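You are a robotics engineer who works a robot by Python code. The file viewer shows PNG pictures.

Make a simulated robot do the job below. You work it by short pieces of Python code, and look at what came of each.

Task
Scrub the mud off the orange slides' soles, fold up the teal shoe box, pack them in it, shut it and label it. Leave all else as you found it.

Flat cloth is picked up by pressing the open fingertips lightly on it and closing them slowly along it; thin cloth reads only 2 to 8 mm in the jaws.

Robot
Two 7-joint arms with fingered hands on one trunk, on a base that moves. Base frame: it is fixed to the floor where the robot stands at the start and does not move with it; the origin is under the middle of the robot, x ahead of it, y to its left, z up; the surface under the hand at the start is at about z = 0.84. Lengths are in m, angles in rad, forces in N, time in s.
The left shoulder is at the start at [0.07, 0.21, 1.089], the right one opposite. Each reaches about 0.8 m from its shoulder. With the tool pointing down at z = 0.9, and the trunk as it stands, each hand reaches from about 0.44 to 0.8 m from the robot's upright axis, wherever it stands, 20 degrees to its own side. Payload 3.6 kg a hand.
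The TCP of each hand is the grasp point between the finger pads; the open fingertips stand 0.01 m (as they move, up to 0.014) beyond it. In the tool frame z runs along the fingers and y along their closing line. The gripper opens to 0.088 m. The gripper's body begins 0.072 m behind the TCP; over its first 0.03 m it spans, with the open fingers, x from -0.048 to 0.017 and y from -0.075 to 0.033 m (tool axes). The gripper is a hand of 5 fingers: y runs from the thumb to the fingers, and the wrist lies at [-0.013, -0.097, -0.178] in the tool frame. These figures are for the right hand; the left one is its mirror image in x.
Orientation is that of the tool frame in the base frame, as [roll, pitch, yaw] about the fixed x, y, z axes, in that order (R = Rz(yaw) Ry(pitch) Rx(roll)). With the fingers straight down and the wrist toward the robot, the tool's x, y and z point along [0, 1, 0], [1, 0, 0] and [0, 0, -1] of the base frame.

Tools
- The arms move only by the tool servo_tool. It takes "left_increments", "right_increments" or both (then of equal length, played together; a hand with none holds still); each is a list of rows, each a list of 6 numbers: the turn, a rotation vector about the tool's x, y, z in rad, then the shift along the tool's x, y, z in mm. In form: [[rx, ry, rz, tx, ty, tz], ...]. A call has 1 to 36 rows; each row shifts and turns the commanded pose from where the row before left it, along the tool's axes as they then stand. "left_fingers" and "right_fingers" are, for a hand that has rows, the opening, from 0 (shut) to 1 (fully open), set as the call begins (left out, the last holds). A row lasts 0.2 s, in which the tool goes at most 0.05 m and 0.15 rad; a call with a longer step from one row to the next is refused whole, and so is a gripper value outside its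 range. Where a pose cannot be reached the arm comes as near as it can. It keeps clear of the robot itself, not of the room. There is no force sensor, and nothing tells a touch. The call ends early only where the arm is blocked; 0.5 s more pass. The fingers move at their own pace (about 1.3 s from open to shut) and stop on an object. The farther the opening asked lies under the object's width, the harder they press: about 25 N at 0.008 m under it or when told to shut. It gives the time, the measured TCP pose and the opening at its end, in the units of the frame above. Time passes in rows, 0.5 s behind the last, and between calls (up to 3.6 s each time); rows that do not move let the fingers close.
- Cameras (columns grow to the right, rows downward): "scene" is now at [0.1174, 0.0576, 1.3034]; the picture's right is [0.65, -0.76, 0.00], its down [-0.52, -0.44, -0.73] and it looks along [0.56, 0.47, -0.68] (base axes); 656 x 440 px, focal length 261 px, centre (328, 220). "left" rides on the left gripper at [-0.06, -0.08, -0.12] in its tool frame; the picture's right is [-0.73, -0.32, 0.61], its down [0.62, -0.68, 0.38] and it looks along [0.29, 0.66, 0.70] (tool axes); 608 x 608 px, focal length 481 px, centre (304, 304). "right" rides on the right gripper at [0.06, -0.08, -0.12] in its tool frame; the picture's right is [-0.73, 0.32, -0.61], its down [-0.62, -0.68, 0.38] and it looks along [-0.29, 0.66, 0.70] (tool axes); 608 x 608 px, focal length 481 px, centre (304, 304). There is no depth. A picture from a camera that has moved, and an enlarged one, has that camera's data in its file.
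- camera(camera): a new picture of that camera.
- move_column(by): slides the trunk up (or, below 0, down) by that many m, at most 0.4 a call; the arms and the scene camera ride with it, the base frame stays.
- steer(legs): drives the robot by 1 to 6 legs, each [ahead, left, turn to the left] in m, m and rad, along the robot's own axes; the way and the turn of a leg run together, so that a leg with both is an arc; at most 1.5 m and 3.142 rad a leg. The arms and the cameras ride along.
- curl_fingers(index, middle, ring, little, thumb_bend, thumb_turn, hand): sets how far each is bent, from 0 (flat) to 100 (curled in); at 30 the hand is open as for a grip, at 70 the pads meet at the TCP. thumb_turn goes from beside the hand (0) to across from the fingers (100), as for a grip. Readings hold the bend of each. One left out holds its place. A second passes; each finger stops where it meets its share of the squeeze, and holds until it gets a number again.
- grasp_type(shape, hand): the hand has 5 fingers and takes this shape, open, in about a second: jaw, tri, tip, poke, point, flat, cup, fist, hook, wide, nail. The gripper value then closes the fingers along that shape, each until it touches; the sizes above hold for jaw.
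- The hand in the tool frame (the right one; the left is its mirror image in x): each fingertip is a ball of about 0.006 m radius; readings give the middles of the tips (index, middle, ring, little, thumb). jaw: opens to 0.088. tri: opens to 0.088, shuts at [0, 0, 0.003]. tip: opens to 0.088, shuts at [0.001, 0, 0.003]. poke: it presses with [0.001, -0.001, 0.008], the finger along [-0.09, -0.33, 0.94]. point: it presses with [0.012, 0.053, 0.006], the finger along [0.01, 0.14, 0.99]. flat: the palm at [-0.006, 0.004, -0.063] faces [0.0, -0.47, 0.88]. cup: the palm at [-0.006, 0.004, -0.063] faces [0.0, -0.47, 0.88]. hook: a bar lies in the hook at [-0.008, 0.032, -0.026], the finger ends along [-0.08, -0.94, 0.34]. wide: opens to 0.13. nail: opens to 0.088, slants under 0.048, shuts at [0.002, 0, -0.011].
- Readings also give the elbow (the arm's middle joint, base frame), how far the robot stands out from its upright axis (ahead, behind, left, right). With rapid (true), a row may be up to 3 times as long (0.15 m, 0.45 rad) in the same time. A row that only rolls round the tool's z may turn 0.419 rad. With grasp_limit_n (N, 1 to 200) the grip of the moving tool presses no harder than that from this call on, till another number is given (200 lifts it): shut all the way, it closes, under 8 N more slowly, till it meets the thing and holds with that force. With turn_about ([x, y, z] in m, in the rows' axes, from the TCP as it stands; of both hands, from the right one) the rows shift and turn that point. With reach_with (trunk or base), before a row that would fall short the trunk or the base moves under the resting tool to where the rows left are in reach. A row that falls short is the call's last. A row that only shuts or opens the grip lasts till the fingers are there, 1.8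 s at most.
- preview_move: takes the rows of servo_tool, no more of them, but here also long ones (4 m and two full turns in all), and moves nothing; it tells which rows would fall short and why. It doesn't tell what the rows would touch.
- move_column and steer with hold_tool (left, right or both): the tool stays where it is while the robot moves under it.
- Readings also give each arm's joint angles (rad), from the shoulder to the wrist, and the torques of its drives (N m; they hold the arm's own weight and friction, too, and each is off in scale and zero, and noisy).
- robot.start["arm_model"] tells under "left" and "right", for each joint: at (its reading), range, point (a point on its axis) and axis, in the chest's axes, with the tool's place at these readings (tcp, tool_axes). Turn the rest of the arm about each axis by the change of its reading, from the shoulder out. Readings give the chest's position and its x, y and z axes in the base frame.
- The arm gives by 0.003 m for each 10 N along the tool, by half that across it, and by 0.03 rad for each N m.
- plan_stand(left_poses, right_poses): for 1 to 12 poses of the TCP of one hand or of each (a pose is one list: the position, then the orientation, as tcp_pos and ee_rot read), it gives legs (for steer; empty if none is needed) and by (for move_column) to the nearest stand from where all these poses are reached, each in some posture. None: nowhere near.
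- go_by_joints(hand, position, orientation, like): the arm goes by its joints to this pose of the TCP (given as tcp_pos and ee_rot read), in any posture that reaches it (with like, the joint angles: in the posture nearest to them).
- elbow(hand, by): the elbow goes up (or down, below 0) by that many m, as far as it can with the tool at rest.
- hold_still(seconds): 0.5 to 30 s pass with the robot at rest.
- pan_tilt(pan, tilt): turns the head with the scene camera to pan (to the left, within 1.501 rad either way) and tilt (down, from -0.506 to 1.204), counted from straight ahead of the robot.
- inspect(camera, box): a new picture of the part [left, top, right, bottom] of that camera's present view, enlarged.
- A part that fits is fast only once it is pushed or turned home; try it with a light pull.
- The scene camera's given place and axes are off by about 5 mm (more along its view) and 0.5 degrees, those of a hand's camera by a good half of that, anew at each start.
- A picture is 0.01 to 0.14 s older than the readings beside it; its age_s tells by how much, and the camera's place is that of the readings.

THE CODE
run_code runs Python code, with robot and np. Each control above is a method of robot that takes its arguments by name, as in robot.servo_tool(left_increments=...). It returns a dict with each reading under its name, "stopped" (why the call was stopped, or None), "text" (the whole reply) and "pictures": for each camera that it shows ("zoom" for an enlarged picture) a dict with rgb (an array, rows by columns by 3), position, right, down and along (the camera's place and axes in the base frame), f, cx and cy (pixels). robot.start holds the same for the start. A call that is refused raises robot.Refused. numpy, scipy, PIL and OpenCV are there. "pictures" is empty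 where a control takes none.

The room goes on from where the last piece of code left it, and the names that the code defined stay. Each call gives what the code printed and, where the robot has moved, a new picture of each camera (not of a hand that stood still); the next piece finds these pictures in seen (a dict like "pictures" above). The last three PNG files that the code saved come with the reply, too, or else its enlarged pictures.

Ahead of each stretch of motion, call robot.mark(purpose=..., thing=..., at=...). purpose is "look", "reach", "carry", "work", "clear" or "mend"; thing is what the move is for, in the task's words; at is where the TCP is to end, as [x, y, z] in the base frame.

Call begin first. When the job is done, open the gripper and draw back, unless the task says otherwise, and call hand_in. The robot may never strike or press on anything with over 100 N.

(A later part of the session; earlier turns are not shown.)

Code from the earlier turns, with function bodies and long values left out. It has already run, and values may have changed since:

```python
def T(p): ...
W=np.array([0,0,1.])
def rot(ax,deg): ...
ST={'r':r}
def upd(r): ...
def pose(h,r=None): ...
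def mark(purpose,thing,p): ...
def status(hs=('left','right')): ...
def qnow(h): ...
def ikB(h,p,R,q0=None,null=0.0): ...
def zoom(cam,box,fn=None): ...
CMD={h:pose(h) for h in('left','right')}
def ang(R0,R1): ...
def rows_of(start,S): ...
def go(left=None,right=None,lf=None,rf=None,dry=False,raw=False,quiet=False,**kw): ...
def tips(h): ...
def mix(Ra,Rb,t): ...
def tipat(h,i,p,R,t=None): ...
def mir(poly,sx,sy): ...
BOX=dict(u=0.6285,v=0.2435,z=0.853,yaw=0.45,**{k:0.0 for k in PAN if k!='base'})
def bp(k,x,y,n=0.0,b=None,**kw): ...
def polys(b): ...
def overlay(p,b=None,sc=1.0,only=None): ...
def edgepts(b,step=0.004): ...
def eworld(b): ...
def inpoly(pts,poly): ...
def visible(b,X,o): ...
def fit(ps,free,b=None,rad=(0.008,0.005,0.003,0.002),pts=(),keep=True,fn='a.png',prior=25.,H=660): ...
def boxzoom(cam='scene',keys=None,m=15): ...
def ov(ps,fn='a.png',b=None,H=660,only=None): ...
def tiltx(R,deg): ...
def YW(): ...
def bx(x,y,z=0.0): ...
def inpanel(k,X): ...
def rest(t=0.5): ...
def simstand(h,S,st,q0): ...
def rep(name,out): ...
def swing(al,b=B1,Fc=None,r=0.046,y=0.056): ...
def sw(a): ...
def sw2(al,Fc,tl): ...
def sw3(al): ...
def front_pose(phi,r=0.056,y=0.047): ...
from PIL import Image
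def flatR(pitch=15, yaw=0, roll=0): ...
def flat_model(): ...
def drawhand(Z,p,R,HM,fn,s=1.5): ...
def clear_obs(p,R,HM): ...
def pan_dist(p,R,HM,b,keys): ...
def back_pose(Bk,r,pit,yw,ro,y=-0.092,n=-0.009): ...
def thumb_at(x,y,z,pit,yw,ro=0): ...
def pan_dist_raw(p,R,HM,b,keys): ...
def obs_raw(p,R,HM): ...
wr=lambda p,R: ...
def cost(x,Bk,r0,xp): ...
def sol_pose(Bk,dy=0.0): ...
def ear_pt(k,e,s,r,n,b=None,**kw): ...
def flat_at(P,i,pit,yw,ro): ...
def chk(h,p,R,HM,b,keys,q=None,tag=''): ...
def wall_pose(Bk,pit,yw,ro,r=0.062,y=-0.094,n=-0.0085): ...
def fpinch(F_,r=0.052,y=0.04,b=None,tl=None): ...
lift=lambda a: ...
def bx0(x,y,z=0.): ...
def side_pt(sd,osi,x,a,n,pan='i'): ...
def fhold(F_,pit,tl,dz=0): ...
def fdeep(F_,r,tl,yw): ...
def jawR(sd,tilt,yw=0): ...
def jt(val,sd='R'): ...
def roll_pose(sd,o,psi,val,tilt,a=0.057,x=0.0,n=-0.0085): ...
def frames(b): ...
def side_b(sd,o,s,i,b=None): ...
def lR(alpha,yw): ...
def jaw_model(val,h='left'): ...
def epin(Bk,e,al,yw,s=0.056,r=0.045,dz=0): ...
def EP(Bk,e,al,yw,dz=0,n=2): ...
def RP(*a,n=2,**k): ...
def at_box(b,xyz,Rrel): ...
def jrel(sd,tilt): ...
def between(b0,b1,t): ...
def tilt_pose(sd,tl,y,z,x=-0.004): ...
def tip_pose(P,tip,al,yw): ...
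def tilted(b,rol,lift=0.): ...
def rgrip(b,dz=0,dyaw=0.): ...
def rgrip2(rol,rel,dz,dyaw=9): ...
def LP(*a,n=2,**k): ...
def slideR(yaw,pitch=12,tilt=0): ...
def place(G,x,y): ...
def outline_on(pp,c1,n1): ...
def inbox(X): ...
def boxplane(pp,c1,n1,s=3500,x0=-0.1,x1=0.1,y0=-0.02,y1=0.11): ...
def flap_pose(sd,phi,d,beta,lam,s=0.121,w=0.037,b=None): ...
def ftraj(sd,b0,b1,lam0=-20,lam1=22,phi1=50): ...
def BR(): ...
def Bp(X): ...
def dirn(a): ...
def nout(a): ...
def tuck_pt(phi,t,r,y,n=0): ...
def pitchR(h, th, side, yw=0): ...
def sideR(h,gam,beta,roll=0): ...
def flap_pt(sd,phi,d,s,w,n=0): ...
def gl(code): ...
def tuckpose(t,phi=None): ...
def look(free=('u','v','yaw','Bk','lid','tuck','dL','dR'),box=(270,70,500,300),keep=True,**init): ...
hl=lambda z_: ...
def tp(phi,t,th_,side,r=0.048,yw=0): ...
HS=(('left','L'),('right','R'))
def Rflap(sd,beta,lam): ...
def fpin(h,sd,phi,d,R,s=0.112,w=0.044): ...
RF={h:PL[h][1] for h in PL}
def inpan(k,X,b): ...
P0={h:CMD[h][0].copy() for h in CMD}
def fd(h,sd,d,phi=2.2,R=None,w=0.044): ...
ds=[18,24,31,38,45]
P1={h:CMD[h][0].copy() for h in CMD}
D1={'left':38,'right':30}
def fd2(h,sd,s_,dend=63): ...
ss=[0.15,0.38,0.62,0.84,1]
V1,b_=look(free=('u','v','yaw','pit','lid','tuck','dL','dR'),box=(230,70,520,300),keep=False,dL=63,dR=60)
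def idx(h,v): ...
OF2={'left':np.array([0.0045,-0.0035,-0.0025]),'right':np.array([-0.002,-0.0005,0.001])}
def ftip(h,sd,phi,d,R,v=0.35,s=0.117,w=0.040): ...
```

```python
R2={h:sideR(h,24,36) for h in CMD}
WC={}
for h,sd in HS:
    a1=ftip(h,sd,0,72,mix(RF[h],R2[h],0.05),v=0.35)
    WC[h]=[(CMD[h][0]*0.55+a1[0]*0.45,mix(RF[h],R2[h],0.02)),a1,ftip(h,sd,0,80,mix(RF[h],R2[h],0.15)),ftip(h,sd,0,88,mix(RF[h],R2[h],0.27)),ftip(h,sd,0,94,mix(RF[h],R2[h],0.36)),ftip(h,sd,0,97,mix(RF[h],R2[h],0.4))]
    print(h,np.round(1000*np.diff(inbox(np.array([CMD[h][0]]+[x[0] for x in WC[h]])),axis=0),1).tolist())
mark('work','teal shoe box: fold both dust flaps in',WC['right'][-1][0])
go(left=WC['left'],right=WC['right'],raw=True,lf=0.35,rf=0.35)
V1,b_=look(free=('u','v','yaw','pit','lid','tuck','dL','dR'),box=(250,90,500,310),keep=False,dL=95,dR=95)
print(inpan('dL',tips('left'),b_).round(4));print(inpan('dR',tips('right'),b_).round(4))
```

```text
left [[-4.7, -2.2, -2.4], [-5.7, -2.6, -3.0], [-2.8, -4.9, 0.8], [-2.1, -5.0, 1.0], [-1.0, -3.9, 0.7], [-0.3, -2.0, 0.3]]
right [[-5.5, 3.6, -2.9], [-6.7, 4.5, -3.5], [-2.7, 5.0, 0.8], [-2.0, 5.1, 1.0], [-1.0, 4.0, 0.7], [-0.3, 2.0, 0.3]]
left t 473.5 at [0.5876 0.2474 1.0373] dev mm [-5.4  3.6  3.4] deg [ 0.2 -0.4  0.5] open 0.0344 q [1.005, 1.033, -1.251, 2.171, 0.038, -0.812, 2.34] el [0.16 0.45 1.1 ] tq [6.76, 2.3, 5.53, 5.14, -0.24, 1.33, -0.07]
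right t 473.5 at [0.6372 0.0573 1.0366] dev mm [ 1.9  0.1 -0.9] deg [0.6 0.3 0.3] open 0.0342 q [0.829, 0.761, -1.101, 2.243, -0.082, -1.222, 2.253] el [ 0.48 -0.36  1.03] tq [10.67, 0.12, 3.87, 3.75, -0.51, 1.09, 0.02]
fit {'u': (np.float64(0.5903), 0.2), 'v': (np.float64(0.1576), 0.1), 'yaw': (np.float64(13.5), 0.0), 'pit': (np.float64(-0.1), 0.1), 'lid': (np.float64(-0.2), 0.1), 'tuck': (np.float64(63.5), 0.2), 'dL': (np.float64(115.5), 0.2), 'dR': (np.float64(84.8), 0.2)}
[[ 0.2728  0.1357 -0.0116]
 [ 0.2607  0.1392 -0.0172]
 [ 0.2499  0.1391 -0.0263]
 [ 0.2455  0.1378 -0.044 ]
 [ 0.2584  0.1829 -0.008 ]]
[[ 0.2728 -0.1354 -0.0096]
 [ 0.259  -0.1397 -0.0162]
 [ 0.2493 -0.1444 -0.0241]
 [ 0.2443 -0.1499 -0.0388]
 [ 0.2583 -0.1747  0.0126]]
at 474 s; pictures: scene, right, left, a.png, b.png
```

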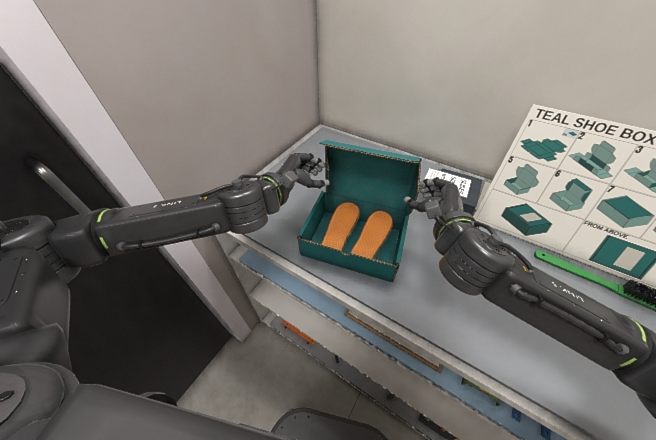

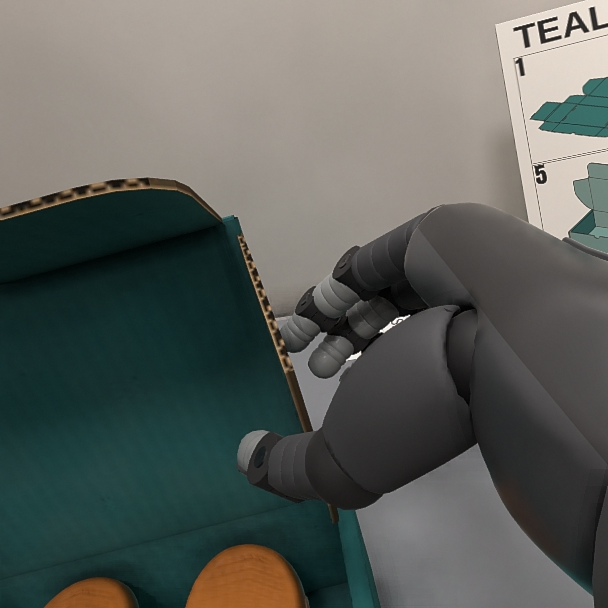

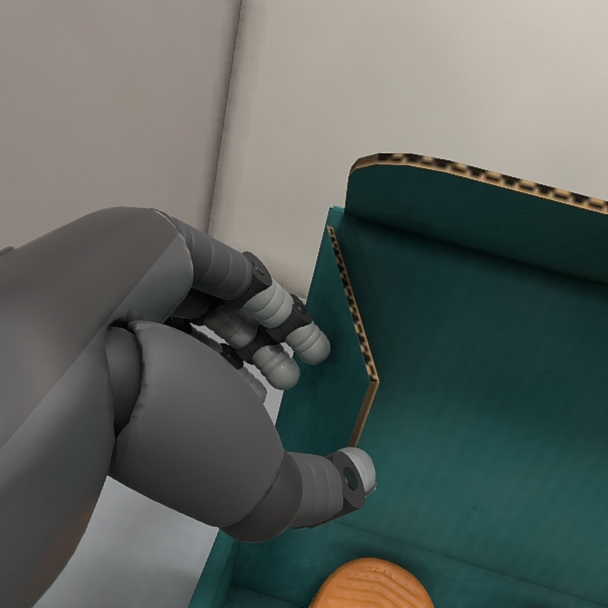

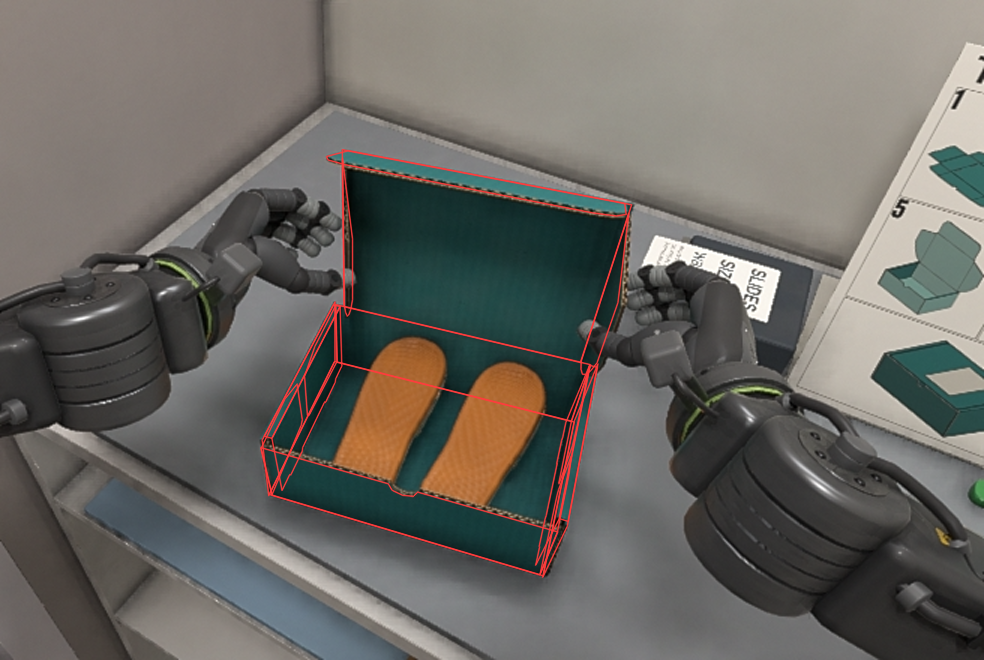

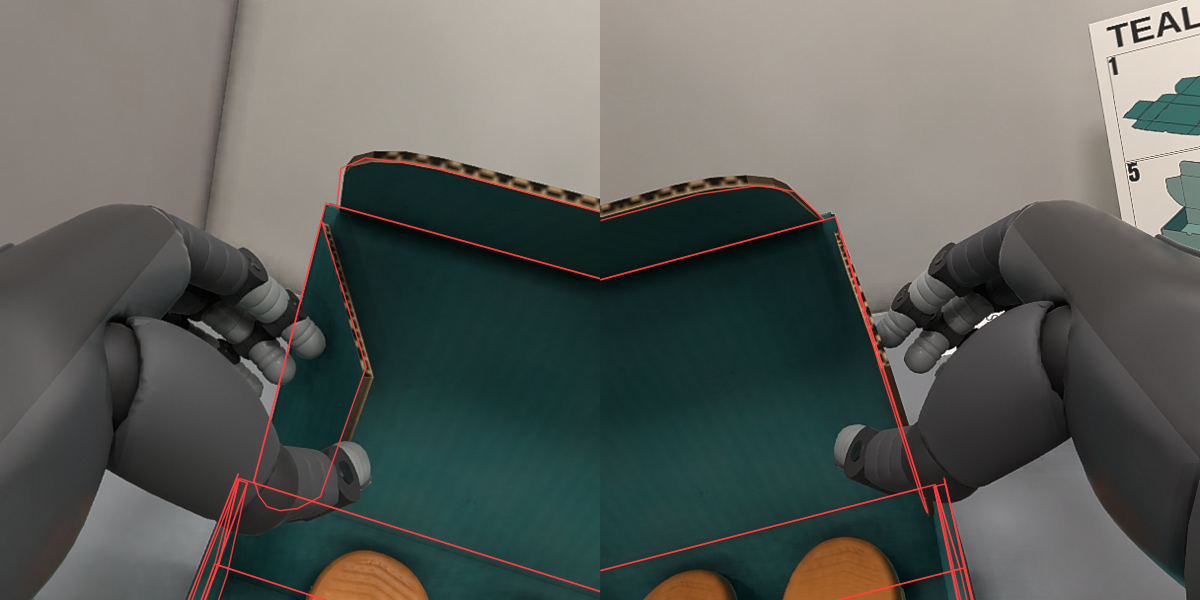

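```python
BOX.update(u=0.5905,v=0.1576,yaw=13.5,lid=-0.2,tuck=63.5,dL=114,dR=84.8)
Image.fromarray(zoom('right',[270,440,410,580])['rgb']).save('a.png')
Image.fromarray(zoom('scene',[385,170,445,240])['rgb']).save('b.png')
Image.fromarray(zoom('scene',[295,145,355,225])['rgb']).save('c.png')
print(ST['r']['left_joint torques'],ST['r']['right_joint torques'])
print(inbox(tips('left')).round(4),inbox(tips('right')).round(4))
```

```text
[6.76, 2.3, 5.53, 5.14, -0.24, 1.33, -0.07] [10.67, 0.12, 3.87, 3.75, -0.51, 1.09, 0.02]
[[0.0425 0.0987 0.1933]
 [0.037  0.1023 0.1811]
 [0.0333 0.1106 0.1703]
 [0.0269 0.1271 0.1658]
 [0.0015 0.0752 0.1785]] [[ 0.0456 -0.115   0.1933]
 [ 0.0421 -0.1221  0.1794]
 [ 0.0382 -0.1303  0.1697]
 [ 0.0341 -0.1454  0.1646]
 [ 0.0046 -0.0966  0.1784]]
at 474 s; pictures: a.png, b.png, c.png
```

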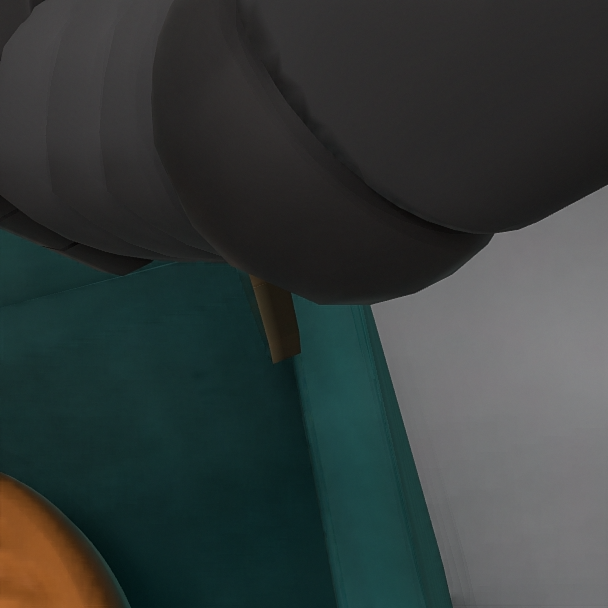

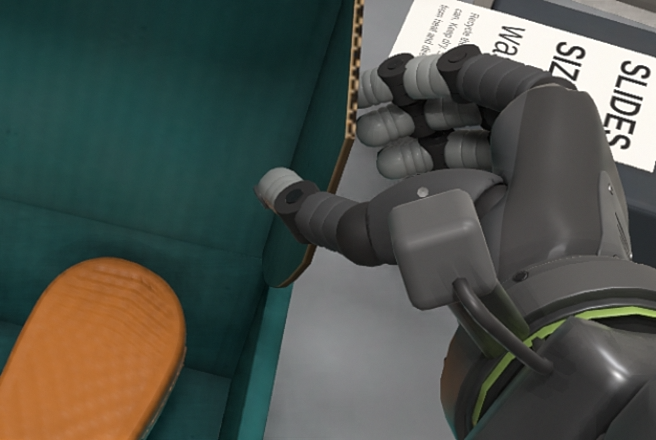

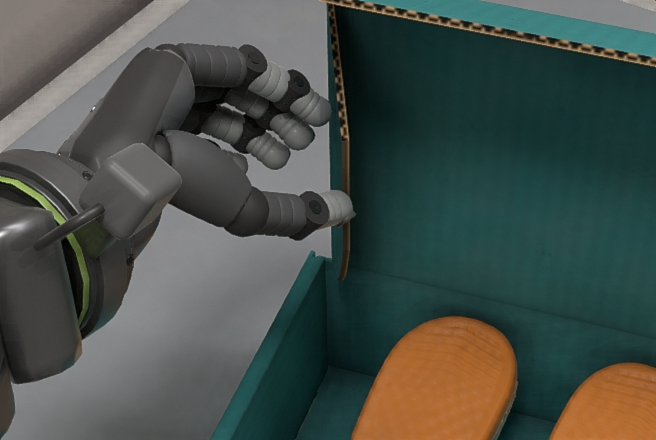

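```python
p0,R0=CMD['right'];ci=idx('right',0.35);X0=p0+R0@ci
R1=rot(W,-7)@R0;X1_=X0+BR()@[-0.0012,0.0075,0]
mark('work','teal shoe box: fold the right dust flap in',X1_-R1@ci)
go(right=[(X1_-R1@ci,R1,3)])
V1,b_=look(free=('u','v','yaw','pit','lid','tuck','dL','dR'),box=(250,90,500,310),keep=False,dR=95)
print(inpan('dL',tips('left'),b_).round(4));print(inpan('dR',tips('right'),b_).round(4))
```

```text
right t 475.4 at [0.6338 0.0659 1.0364] dev mm [ 1.2 -0.7 -1.1] deg [0.5 0.3 0.3] open 0.0328 q [0.82, 0.639, -1.103, 2.231, -0.166, -1.419, 2.25] el [ 0.48 -0.32  1.02] tq [9.97, -0.66, 4.06, 3.44, -0.67, 0.74, -0.02]
fit {'u': (np.float64(0.5884), 0.2), 'v': (np.float64(0.1696), 0.1), 'yaw': (np.float64(9.9), 0.0), 'pit': (np.float64(-0.0), 0.1), 'lid': (np.float64(-0.8), 0.1), 'tuck': (np.float64(65.3), 0.2), 'dL': (np.float64(125.4), 0.2), 'dR': (np.float64(81.6), 0.2)}
[[ 0.2721  0.1493 -0.0118]
 [ 0.2597  0.1492 -0.0187]
 [ 0.2489  0.148  -0.0277]
 [ 0.2444  0.1447 -0.0451]
 [ 0.2571  0.1937 -0.0144]]
[[ 0.2708 -0.1358 -0.0099]
 [ 0.2584 -0.1382 -0.0172]
 [ 0.2487 -0.1437 -0.0245]
 [ 0.2436 -0.1508 -0.0385]
 [ 0.2572 -0.1697  0.0154]]
at 475 s; pictures: scene, right, a.png, b.png
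```

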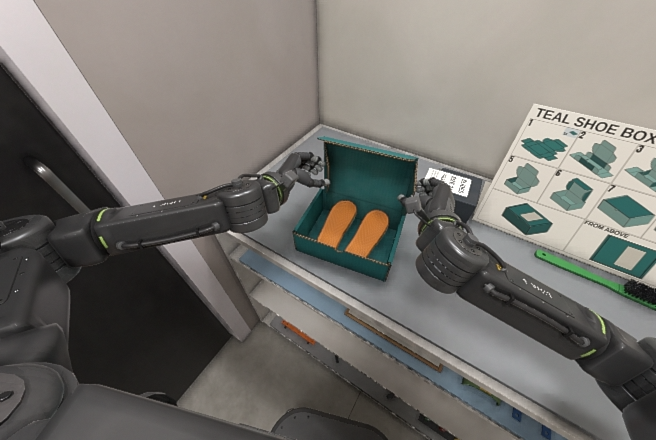

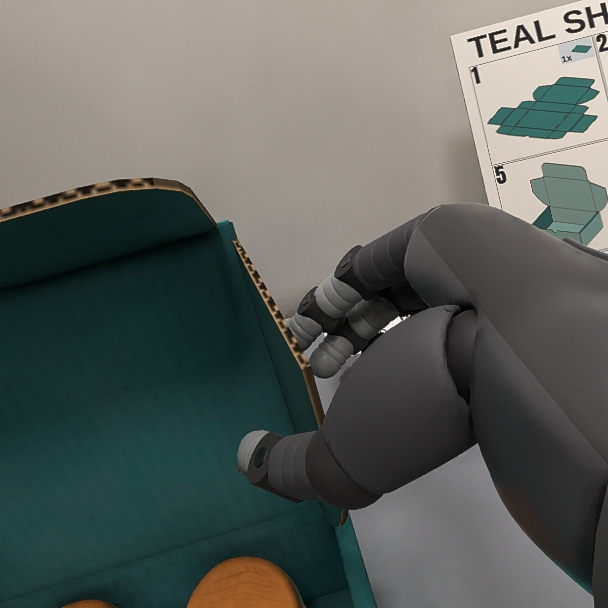

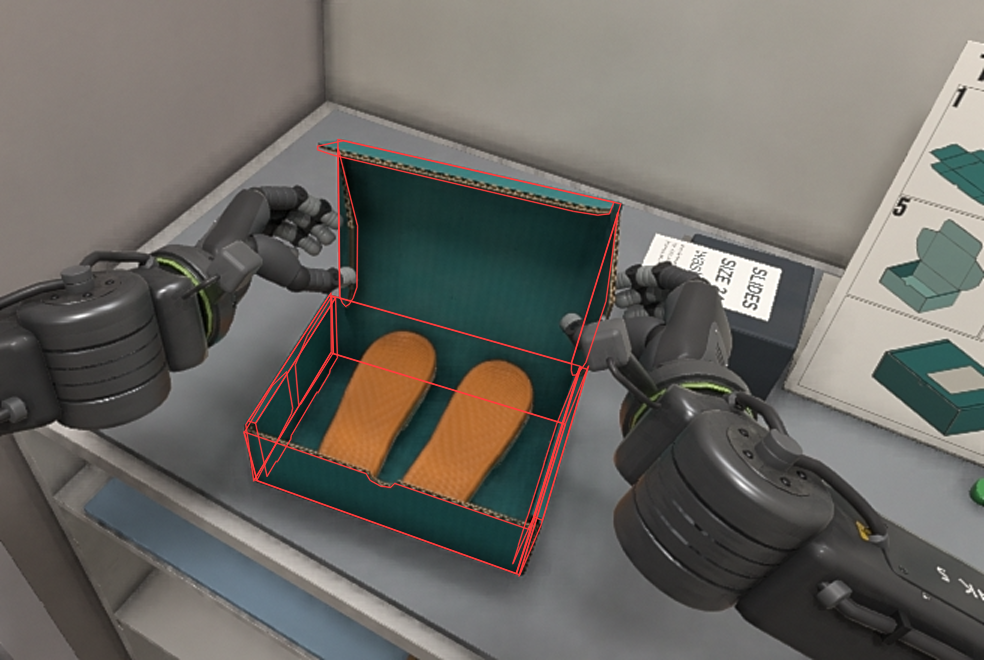

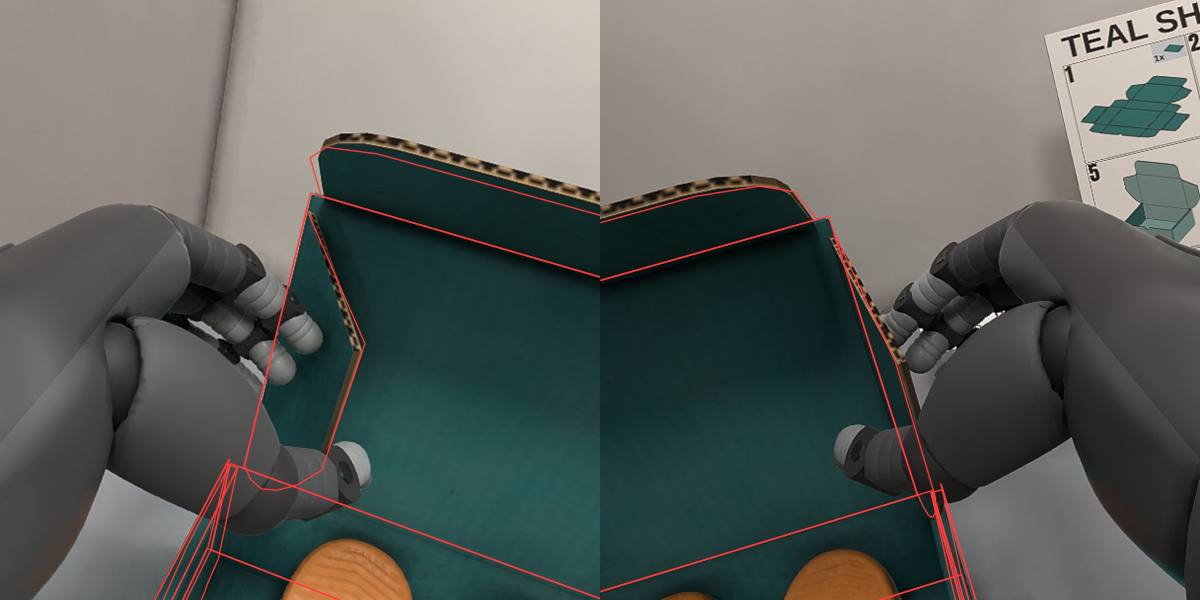

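```python
BOX.update(u=0.5886,v=0.1696,yaw=9.9,lid=-0.6,tuck=64.5,dL=124.5,dR=81.6)
print(ST['r']['left_finger bends'] if 'left_finger bends' in ST['r'] else [k for k in ST['r'] if 'left' in k])
mark('mend','teal shoe box: left dust flap',pose('left')[0])
upd(robot.curl_fingers(middle=25,hand='left'))
V1,b_=look(free=('u','v','yaw','pit','lid','tuck','dL','dR'),box=(250,90,500,310),keep=False)
print(inpan('dL',tips('left'),b_).round(4));print(inpan('dR',tips('right'),b_).round(4))
p,R=pose('left');print(((tips('left')-p)@R).round(4));status()
```

```text
['left_tcp_pos', 'left_ee_rot', 'left_opening', 'left_shape', 'left_bend', 'left_fingertips', 'left_joint angles', 'left_joint torques', 'left_elbow', 'trunk travel left (down, up)']
fit {'u': (np.float64(0.5891), 0.2), 'v': (np.float64(0.1704), 0.1), 'yaw': (np.float64(10.2), 0.0), 'pit': (np.float64(-0.2), 0.1), 'lid': (np.float64(-1.0), 0.1), 'tuck': (np.float64(65.5), 0.1), 'dL': (np.float64(126.4), 0.2), 'dR': (np.float64(80.4), 0.2)}
[[ 0.2721  0.1502 -0.0121]
 [ 0.2678  0.1158 -0.0209]
 [ 0.2489  0.1486 -0.0279]
 [ 0.2444  0.1449 -0.0453]
 [ 0.257   0.1945 -0.0157]]
[[ 0.2704 -0.1362 -0.0105]
 [ 0.2578 -0.1397 -0.017 ]
 [ 0.2481 -0.1453 -0.0242]
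 [ 0.243  -0.1526 -0.038 ]
 [ 0.2565 -0.1704  0.0163]]
[[-0.0052  0.0248  0.0033]
 [ 0.0099  0.0572  0.0023]
 [ 0.0226  0.0209  0.0014]
 [ 0.036   0.0235 -0.0108]
 [ 0.0001 -0.0218  0.0019]]
t 476.5 base [ 0.1001 -0.0619] 20.0 chest [ 0.1031 -0.0611  1.1854] out [0.621, 0.267, 0.529, 0.444]
left p [0.5874 0.2457 1.037 ] z [ 0.709 -0.497 -0.499] y [0.664 0.709 0.237] open 0.0315 q [1.011, 1.033, -1.251, 2.173, 0.045, -0.812, 2.337] el [0.16  0.448 1.096] tq [6.72, 2.64, 5.51, 3.55, -0.32, 0.79, -0.04] bend [53.0, 25.0, 56.0, 56.0, 55.0, 100.0]
right p [0.6343 0.0662 1.0359] z [ 0.433  0.753 -0.495] y [ 0.901 -0.369  0.226] open 0.0328 q [0.82, 0.639, -1.103, 2.229, -0.168, -1.415, 2.25] el [ 0.482 -0.323  1.016] tq [10.31, -0.17, 3.8, 3.48, -0.53, 0.73, -0.01] bend [55.0, 56.0, 56.0, 56.0, 55.0, 100.0]
at 477 s; pictures: scene, a.png, b.png
```

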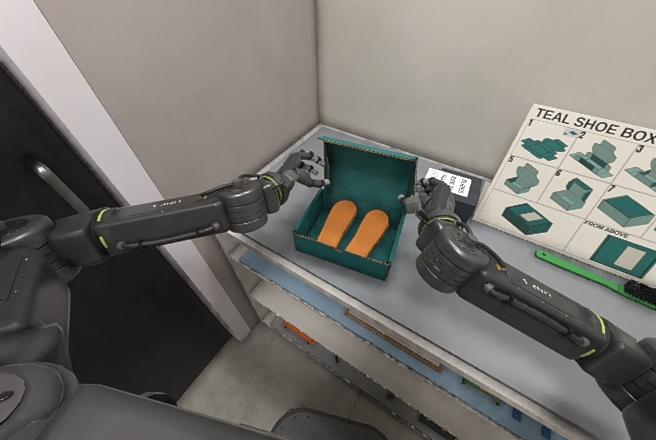

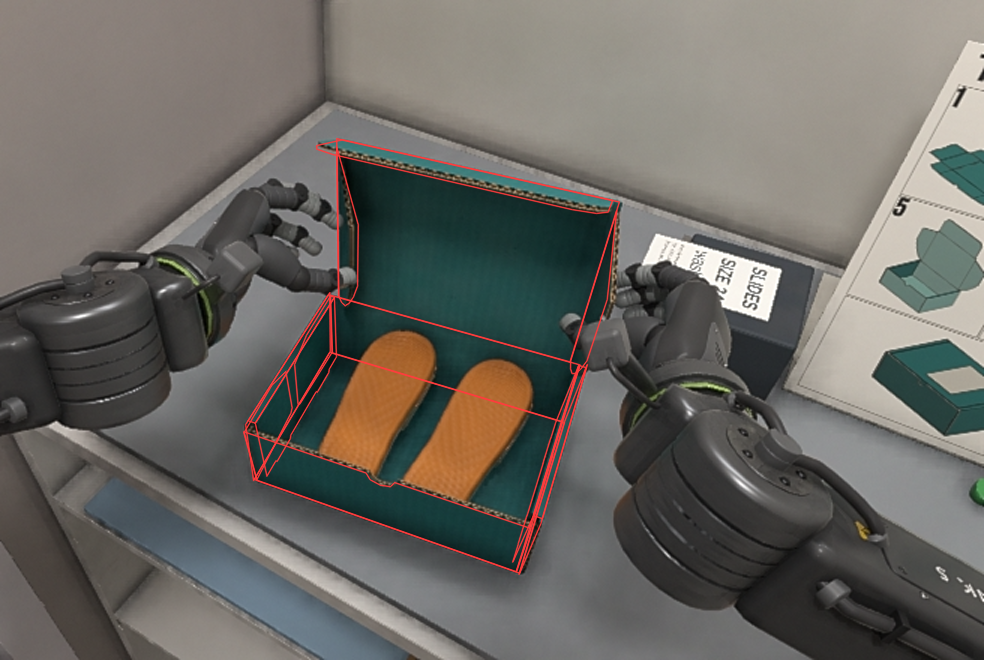

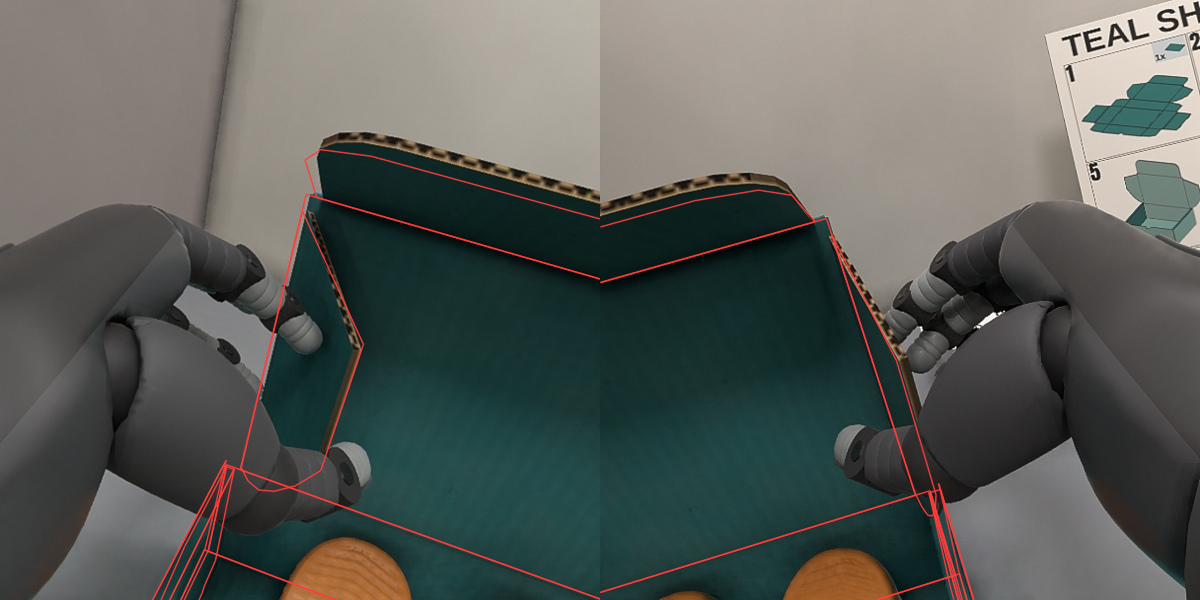

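```python
BOX.update(u=0.589,v=0.170,yaw=10.1,lid=-0.8,dL=126,dR=80.5)
pa,Ra=pose('left');TL=(tips('left')-pa)@Ra
pc,Rc=CMD['left'];Xi=tips('left')[0];hinge=bp('dL',0.272,0.1025,0)
def step2(d,mu,press=0.0):
    R1=rot(W,d-126);Xn=hinge+R1@(Xi-hinge);Xn[2]=Xi[2];R=rot(W,d-126-14.7*mu)@Rc
    return Xn-R@TL[0]+(pc-pa)+BR()@[0,-press,0],R
W2=[step2(122,0.05),step2(117,0.2),step2(112,0.4),step2(108,0.62),step2(104,0.82),step2(101,0.95),step2(98,1.0,0.001)]
q=qnow('left')
for (p,R),d in zip(W2,(122,117,112,108,104,101,98)):
    q,e,J=ikB('left',p,R,q);print(round(e,4),q.round(2),J[3].round(2),J[5].round(2),inpan('dL',p-(pc-pa)+TL[[0,1,4]]@R.T,dict(BOX,dL=d)).round(4).tolist())
print(np.linalg.norm(np.array(rows_of(CMD['left'],W2))[:,:3],axis=1))
```

```text
0.0 [ 1.04  1.06 -1.27  2.11  0.11 -0.65  2.28] [0.15 0.45 1.11] [0.4  0.29 1.09] [[0.2721, 0.15, -0.0121], [0.2677, 0.1155, -0.0206], [0.2574, 0.1943, -0.0163]]
0.0001 [ 1.1   1.11 -1.33  2.05  0.23 -0.43  2.18] [0.14 0.45 1.12] [0.4  0.32 1.09] [[0.2721, 0.15, -0.0121], [0.2677, 0.1152, -0.0192], [0.2573, 0.1941, -0.0181]]
0.0 [ 1.28  1.14 -1.52  1.95  0.43 -0.18  2.01] [0.14 0.46 1.14] [0.41 0.35 1.09] [[0.2721, 0.15, -0.0121], [0.2678, 0.1149, -0.0175], [0.2573, 0.1937, -0.0203]]
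0.0 [ 1.6   1.11 -1.92  1.85  0.62  0.07  1.91] [0.16 0.46 1.18] [0.42 0.38 1.09] [[0.2721, 0.15, -0.0121], [0.2678, 0.1146, -0.0155], [0.2573, 0.1932, -0.0228]]
0.0 [ 1.81  1.03 -2.2   1.73  0.59  0.31  1.99] [0.18 0.45 1.21] [0.44 0.41 1.09] [[0.2721, 0.15, -0.0121], [0.2678, 0.1145, -0.0137], [0.2573, 0.1926, -0.025]]
0.0001 [ 1.86  0.98 -2.29  1.64  0.54  0.46  2.05] [0.19 0.45 1.22] [0.45 0.42 1.09] [[0.2721, 0.15, -0.0121], [0.2678, 0.1145, -0.0125], [0.2573, 0.1921, -0.0264]]
0.0 [ 1.87  0.94 -2.32  1.56  0.5   0.57  2.09] [0.2  0.45 1.22] [0.46 0.43 1.09] [[0.2721, 0.1501, -0.0112], [0.2678, 0.1146, -0.011], [0.2573, 0.1921, -0.026]]
[0.0826 0.1258 0.1386 0.1263 0.1211 0.0857 0.0652]
at 477 s; pictures: none, as the robot has not moved
```

```python
def step2(d,mu,pt,press=0.0):
    R1=rot(W,d-126);Xn=hinge+R1@(Xi-hinge);Xn[2]=Xi[2]
    m126=BR()@np.array([np.cos(np.radians(126)),np.sin(np.radians(126)),0])
    R=R1@rot(m126,pt)@rot(W,-14.7*mu)@Rc
    return Xn-R@TL[0]+(pc-pa)+BR()@[0,-press,0],R
for PT in (20,30):
    spec=[(124,0.02,0.15),(121,0.08,0.38),(117,0.2,0.6),(113,0.36,0.78),(109,0.55,0.9),(105,0.75,0.97),(101.5,0.92,1),(99,1.0,1)]
    W2=[step2(d,mu,PT*k_) for d,mu,k_ in spec]+[step2(98,1.0,PT,0.001)]
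    q=qnow('left')
    for (p,R),d in zip(W2,[s_[0] for s_ in spec]+[98]):
        q,e,J=ikB('left',p,R,q);print(round(e,4),q.round(2),J[3].round(2),J[5].round(2),inpan('dL',p-(pc-pa)+TL[[0,1]]@R.T,dict(BOX,dL=d)).round(4).tolist())
    print(np.linalg.norm(np.array(rows_of(CMD['left'],W2))[:,:3],axis=1))
```

```text
0.0 [ 1.06  1.04 -1.27  2.13  0.17 -0.73  2.29] [0.16 0.45 1.11] [0.4  0.28 1.1 ] [[0.2721, 0.15, -0.0121], [0.2659, 0.1158, -0.0208]]
0.0001 [ 1.13  1.08 -1.32  2.09  0.37 -0.61  2.2 ] [0.16 0.45 1.12] [0.41 0.3  1.11] [[0.2721, 0.15, -0.0121], [0.2632, 0.1163, -0.0203]]
0.0 [ 1.26  1.11 -1.43  2.02  0.68 -0.45  1.99] [0.15 0.46 1.14] [0.41 0.33 1.12] [[0.2721, 0.15, -0.0121], [0.2606, 0.1168, -0.0192]]
0.0001 [ 1.48  1.12 -1.67  1.93  1.18 -0.29  1.59] [0.16 0.46 1.17] [0.42 0.36 1.12] [[0.2721, 0.15, -0.0121], [0.2585, 0.1174, -0.0178]]
0.0001 [ 1.52  1.11 -1.7   1.81  1.95 -0.31  0.83] [0.16 0.46 1.17] [0.44 0.38 1.12] [[0.2721, 0.15, -0.0121], [0.2571, 0.1178, -0.0161]]
0.0 [ 1.37  1.08 -1.51  1.69  2.24 -0.5   0.47] [0.17 0.46 1.15] [0.45 0.41 1.12] [[0.2721, 0.15, -0.0121], [0.2563, 0.118, -0.0143]]
0.0 [ 1.31  1.04 -1.42  1.57  2.37 -0.66  0.29] [0.18 0.45 1.14] [0.47 0.43 1.12] [[0.2721, 0.15, -0.0121], [0.2559, 0.1181, -0.0127]]
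0.0 [ 1.29  1.   -1.38  1.5   2.42 -0.75  0.2 ] [0.19 0.45 1.14] [0.48 0.44 1.12] [[0.2721, 0.15, -0.0121], [0.2559, 0.1181, -0.012]]
0.0001 [ 1.29  0.99 -1.37  1.48  2.43 -0.78  0.19] [0.19 0.45 1.14] [0.48 0.44 1.12] [[0.2721, 0.1501, -0.0112], [0.2559, 0.1182, -0.011]]
[0.0659 0.105  0.1263 0.1268 0.1246 0.122  0.1037 0.0633 0.0175]
0.0 [ 1.07  1.04 -1.28  2.12  0.22 -0.73  2.28] [0.16 0.45 1.11] [0.4  0.28 1.1 ] [[0.2721, 0.15, -0.0121], [0.265, 0.116, -0.0208]]
0.0001 [ 1.17  1.08 -1.33  2.08  0.49 -0.62  2.16] [0.16 0.45 1.13] [0.41 0.31 1.12] [[0.2721, 0.15, -0.0121], [0.261, 0.117, -0.0203]]
0.0 [ 1.33  1.11 -1.46  1.99  0.91 -0.48  1.89] [0.16 0.46 1.15] [0.42 0.33 1.13] [[0.2721, 0.15, -0.0121], [0.2572, 0.1182, -0.0192]]
0.0001 [ 1.47  1.11 -1.61  1.88  1.48 -0.4   1.41] [0.16 0.46 1.17] [0.43 0.36 1.13] [[0.2721, 0.15, -0.0121], [0.2542, 0.1195, -0.0178]]
0.0001 [ 1.43  1.08 -1.54  1.76  1.96 -0.5   0.93] [0.17 0.46 1.16] [0.45 0.39 1.14] [[0.2721, 0.15, -0.0121], [0.2522, 0.1205, -0.0161]]
0.0 [ 1.36  1.04 -1.44  1.63  2.19 -0.66  0.65] [0.18 0.45 1.15] [0.47 0.41 1.13] [[0.2721, 0.15, -0.0121], [0.2511, 0.1211, -0.0143]]
0.0001 [ 1.32  1.   -1.38  1.51  2.31 -0.8   0.48] [0.19 0.45 1.14] [0.48 0.43 1.13] [[0.2721, 0.15, -0.0121], [0.2506, 0.1214, -0.0127]]
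0.0 [ 1.31  0.96 -1.35  1.43  2.36 -0.89  0.39] [0.2  0.45 1.14] [0.49 0.44 1.13] [[0.2721, 0.15, -0.0121], [0.2506, 0.1214, -0.012]]
0.0001 [ 1.31  0.95 -1.35  1.41  2.37 -0.91  0.38] [0.2  0.44 1.14] [0.49 0.44 1.13] [[0.2721, 0.1501, -0.0112], [0.2506, 0.1215, -0.011]]
[0.0882 0.1381 0.1525 0.1442 0.1317 0.1232 0.1025 0.0623 0.0175]
at 477 s; pictures: none, as the robot has not moved
```

```python
PT=28
ts_=np.array([0.04,0.11,0.2,0.29,0.38,0.46,0.54,0.63,0.73,0.83,0.92,0.98,1.0])
W2=[step2(np.interp(t,[0,0.2,0.45,1],[126,121,114,100]),np.interp(t,[0,0.2,0.45,0.92,1],[0,0.08,0.32,0.97,1]),PT*np.interp(t,[0,0.2,0.45,0.7,1],[0,0.45,0.85,1,1]),0.001*max(0,t-0.8)/0.2) for t in ts_]
q=qnow('left');qs=[]
for p,R in W2: q,e,J=ikB('left',p,R,q);qs.append(q)
print(np.abs(np.diff(qs,axis=0)).max(0).round(2),np.linalg.norm(np.array(rows_of(CMD['left'],W2))[:,:3],axis=1).round(2))
p0,R0=CMD['right'];X0=p0+R0@ci;R1=rot(W,10)@R0
WR=[(X0+BR()@[0.001*t,0,0]-mix(R0,R1,t)@ci,mix(R0,R1,t)) for t in ts_]
mark('mend','teal shoe box: left dust flap',W2[-1][0])
go(left=W2,right=WR,raw=True)
V1,b_=look(free=('u','v','yaw','pit','lid','tuck','dL','dR'),box=(250,90,500,310),keep=False,dL=103,dR=75)
print(inpan('dL',tips('left'),b_).round(4));print(inpan('dR',tips('right'),b_).round(4))
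```

```text
[0.11 0.03 0.1  0.08 0.33 0.1  0.28] [0.05 0.09 0.11 0.1  0.1  0.08 0.07 0.07 0.08 0.08 0.07 0.03 0.01]
left t 479.7 at [0.5767 0.281  1.0461] dev mm [-4.1  1.3  1. ] deg [ 0.1 -0.3  0.3] open 0.0302 q [1.255, 0.998, -1.286, 1.51, 2.299, -0.84, 0.426] el [0.19 0.45 1.14] tq [9.19, 1.96, 6.4, 3.53, 0.58, 0.13, -0.01]
right t 479.7 at [0.6349 0.0643 1.0363] dev mm [ 1.5  1.1 -1.2] deg [ 0.2 -0.   0.3] open 0.0319 q [0.822, 0.759, -1.077, 2.236, -0.051, -1.164, 2.208] el [ 0.48 -0.36  1.03] tq [10.3, 0.6, 3.94, 3.4, -0.55, 0.68, -0.01]
fit {'u': (np.float64(0.5894), 0.1), 'v': (np.float64(0.1783), 0.1), 'yaw': (np.float64(6.8), 0.0), 'pit': (np.float64(0.2), 0.0), 'lid': (np.float64(-0.0), 0.1), 'tuck': (np.float64(64.9), 0.1), 'dL': (np.float64(106.5), 0.2), 'dR': (np.float64(68.5), 0.2)}
[[ 0.2703  0.1573 -0.0123]
 [ 0.2521  0.1257 -0.0079]
 [ 0.2479  0.1607 -0.0264]
 [ 0.2403  0.155  -0.0421]
 [ 0.2777  0.1986 -0.028 ]]
[[ 0.2704 -0.1313 -0.0077]
 [ 0.2588 -0.1348 -0.0153]
 [ 0.2491 -0.1403 -0.0226]
 [ 0.2441 -0.1474 -0.0366]
 [ 0.2577 -0.1662  0.0173]]
at 480 s; pictures: scene, right, left, a.png, b.png
```

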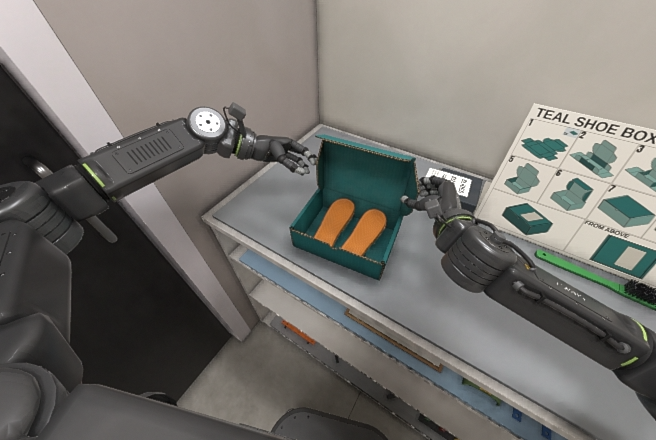

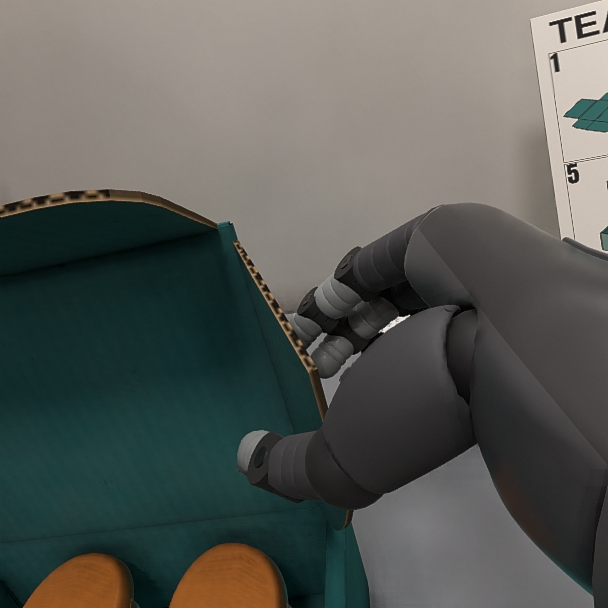

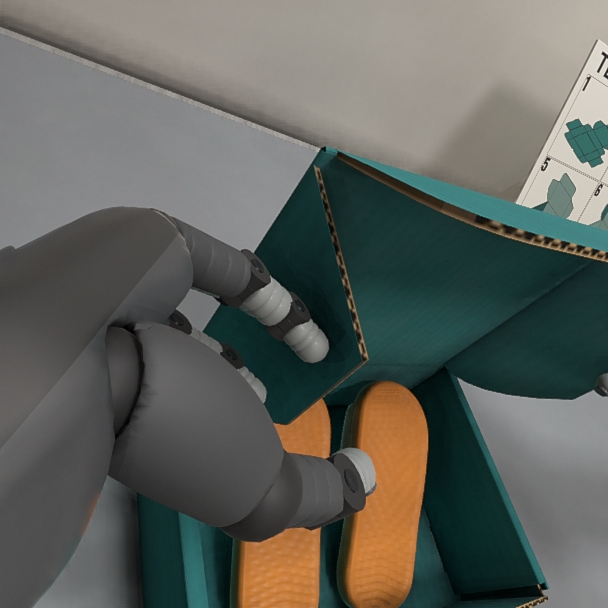

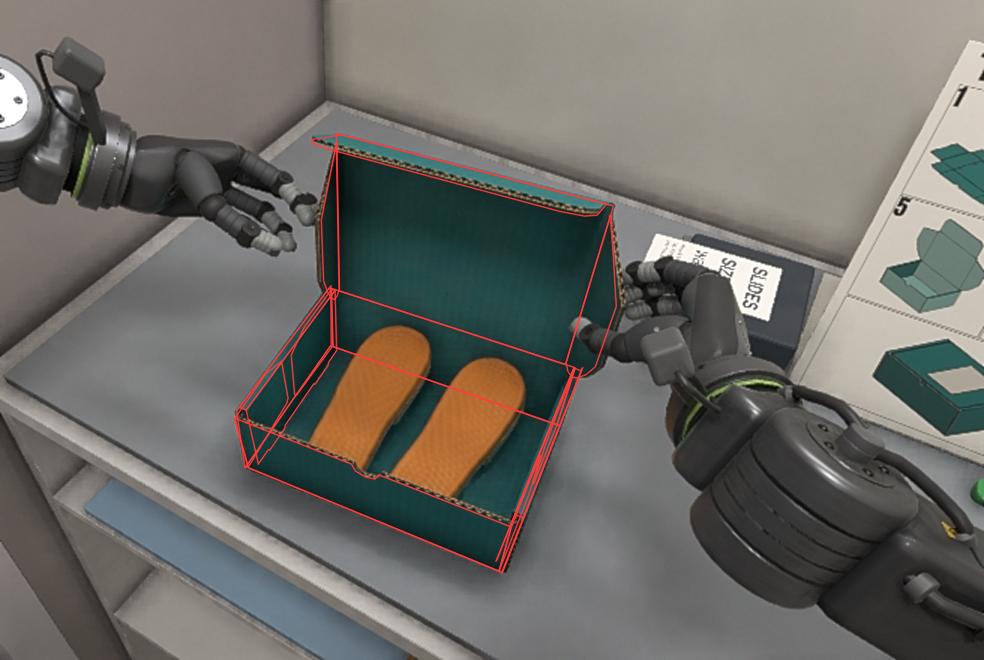

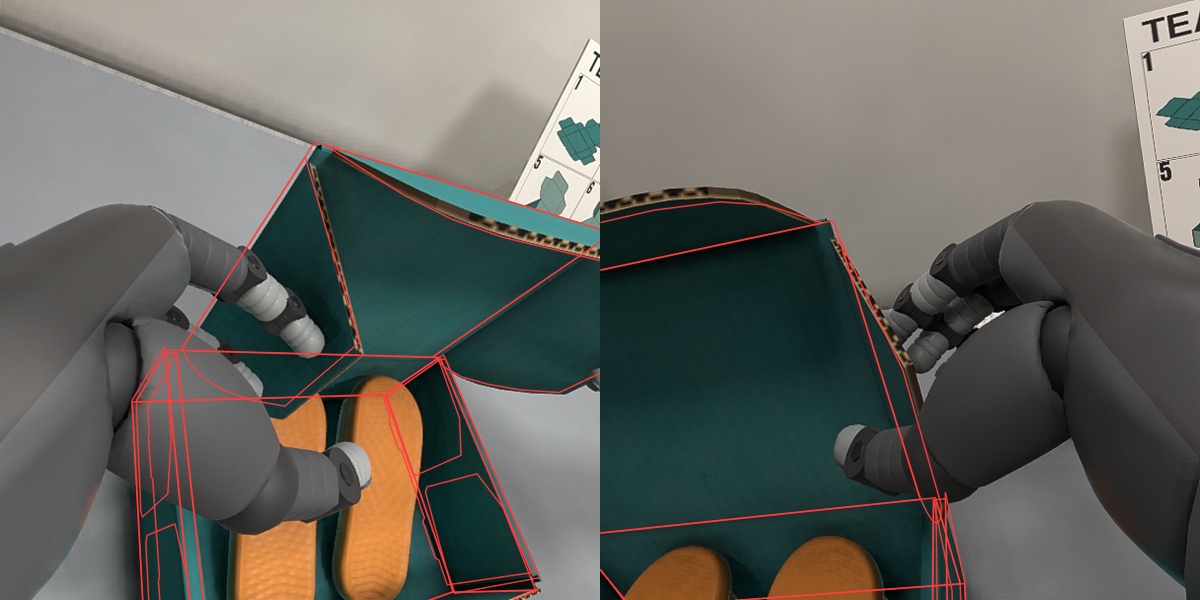

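```python
BOX.update(u=0.5894,v=0.1783,yaw=6.8,lid=0,tuck=64.5,dL=106.5,dR=68.5)
mark('mend','teal shoe box: right dust flap',pose('right')[0])
upd(robot.curl_fingers(middle=75,thumb_bend=42,hand='right'))
V1,b_=look(free=('u','v','yaw','pit','lid','tuck','dL','dR'),box=(250,90,500,310),keep=False,dR=74)
print(inpan('dL',tips('left'),b_).round(4));print(inpan('dR',tips('right'),b_).round(4))
p,R=pose('right');print(((tips('right')-p)@R).round(4));status()
```

```text
fit {'u': (np.float64(0.5781), 0.1), 'v': (np.float64(0.1837), 0.1), 'yaw': (np.float64(1.0), 0.0), 'pit': (np.float64(0.0), 0.1), 'lid': (np.float64(0.5), 0.1), 'tuck': (np.float64(61.2), 0.1), 'dL': (np.float64(110.1), 0.2), 'dR': (np.float64(58.5), 0.2)}
[[ 0.2723  0.1561 -0.0116]
 [ 0.2513  0.1249 -0.011 ]
 [ 0.25    0.1603 -0.0257]
 [ 0.2425  0.1552 -0.0416]
 [ 0.2802  0.1979 -0.0258]]
[[ 0.2714 -0.1114 -0.0135]
 [ 0.2578 -0.1412 -0.0065]
 [ 0.2492 -0.1212 -0.0301]
 [ 0.2442 -0.1297 -0.0424]
 [ 0.2541 -0.1564  0.0224]]
[[ 0.006   0.0221  0.0043]
 [-0.0087 -0.0063 -0.0056]
 [-0.0231  0.0219 -0.0001]
 [-0.0353  0.0234 -0.0099]
 [-0.001  -0.0375  0.0012]]
t 481.1 base [ 0.1001 -0.062 ] 20.0 chest [ 0.1033 -0.0611  1.1852] out [0.637, 0.267, 0.522, 0.475]
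left p [0.5758 0.2812 1.0476] z [-0.001 -0.916 -0.402] y [ 0.967  0.101 -0.232] open 0.0297 q [1.253, 0.998, -1.285, 1.508, 2.3, -0.841, 0.424] el [0.184 0.447 1.133] tq [8.94, 1.65, 6.32, 1.81, 0.39, 0.37, 0.02] bend [55.0, 25.0, 56.0, 56.0, 54.0, 100.0]
right p [0.6346 0.0642 1.0365] z [ 0.3    0.814 -0.498] y [ 0.95  -0.208  0.233] open 0.0455 q [0.822, 0.761, -1.077, 2.236, -0.051, -1.162, 2.206] el [ 0.476 -0.355  1.029] tq [9.61, 1.4, 4.0, 2.54, -0.64, 0.52, 0.09] bend [54.0, 76.0, 56.0, 56.0, 45.0, 100.0]
at 482 s; pictures: scene, right, a.png, b.png
```

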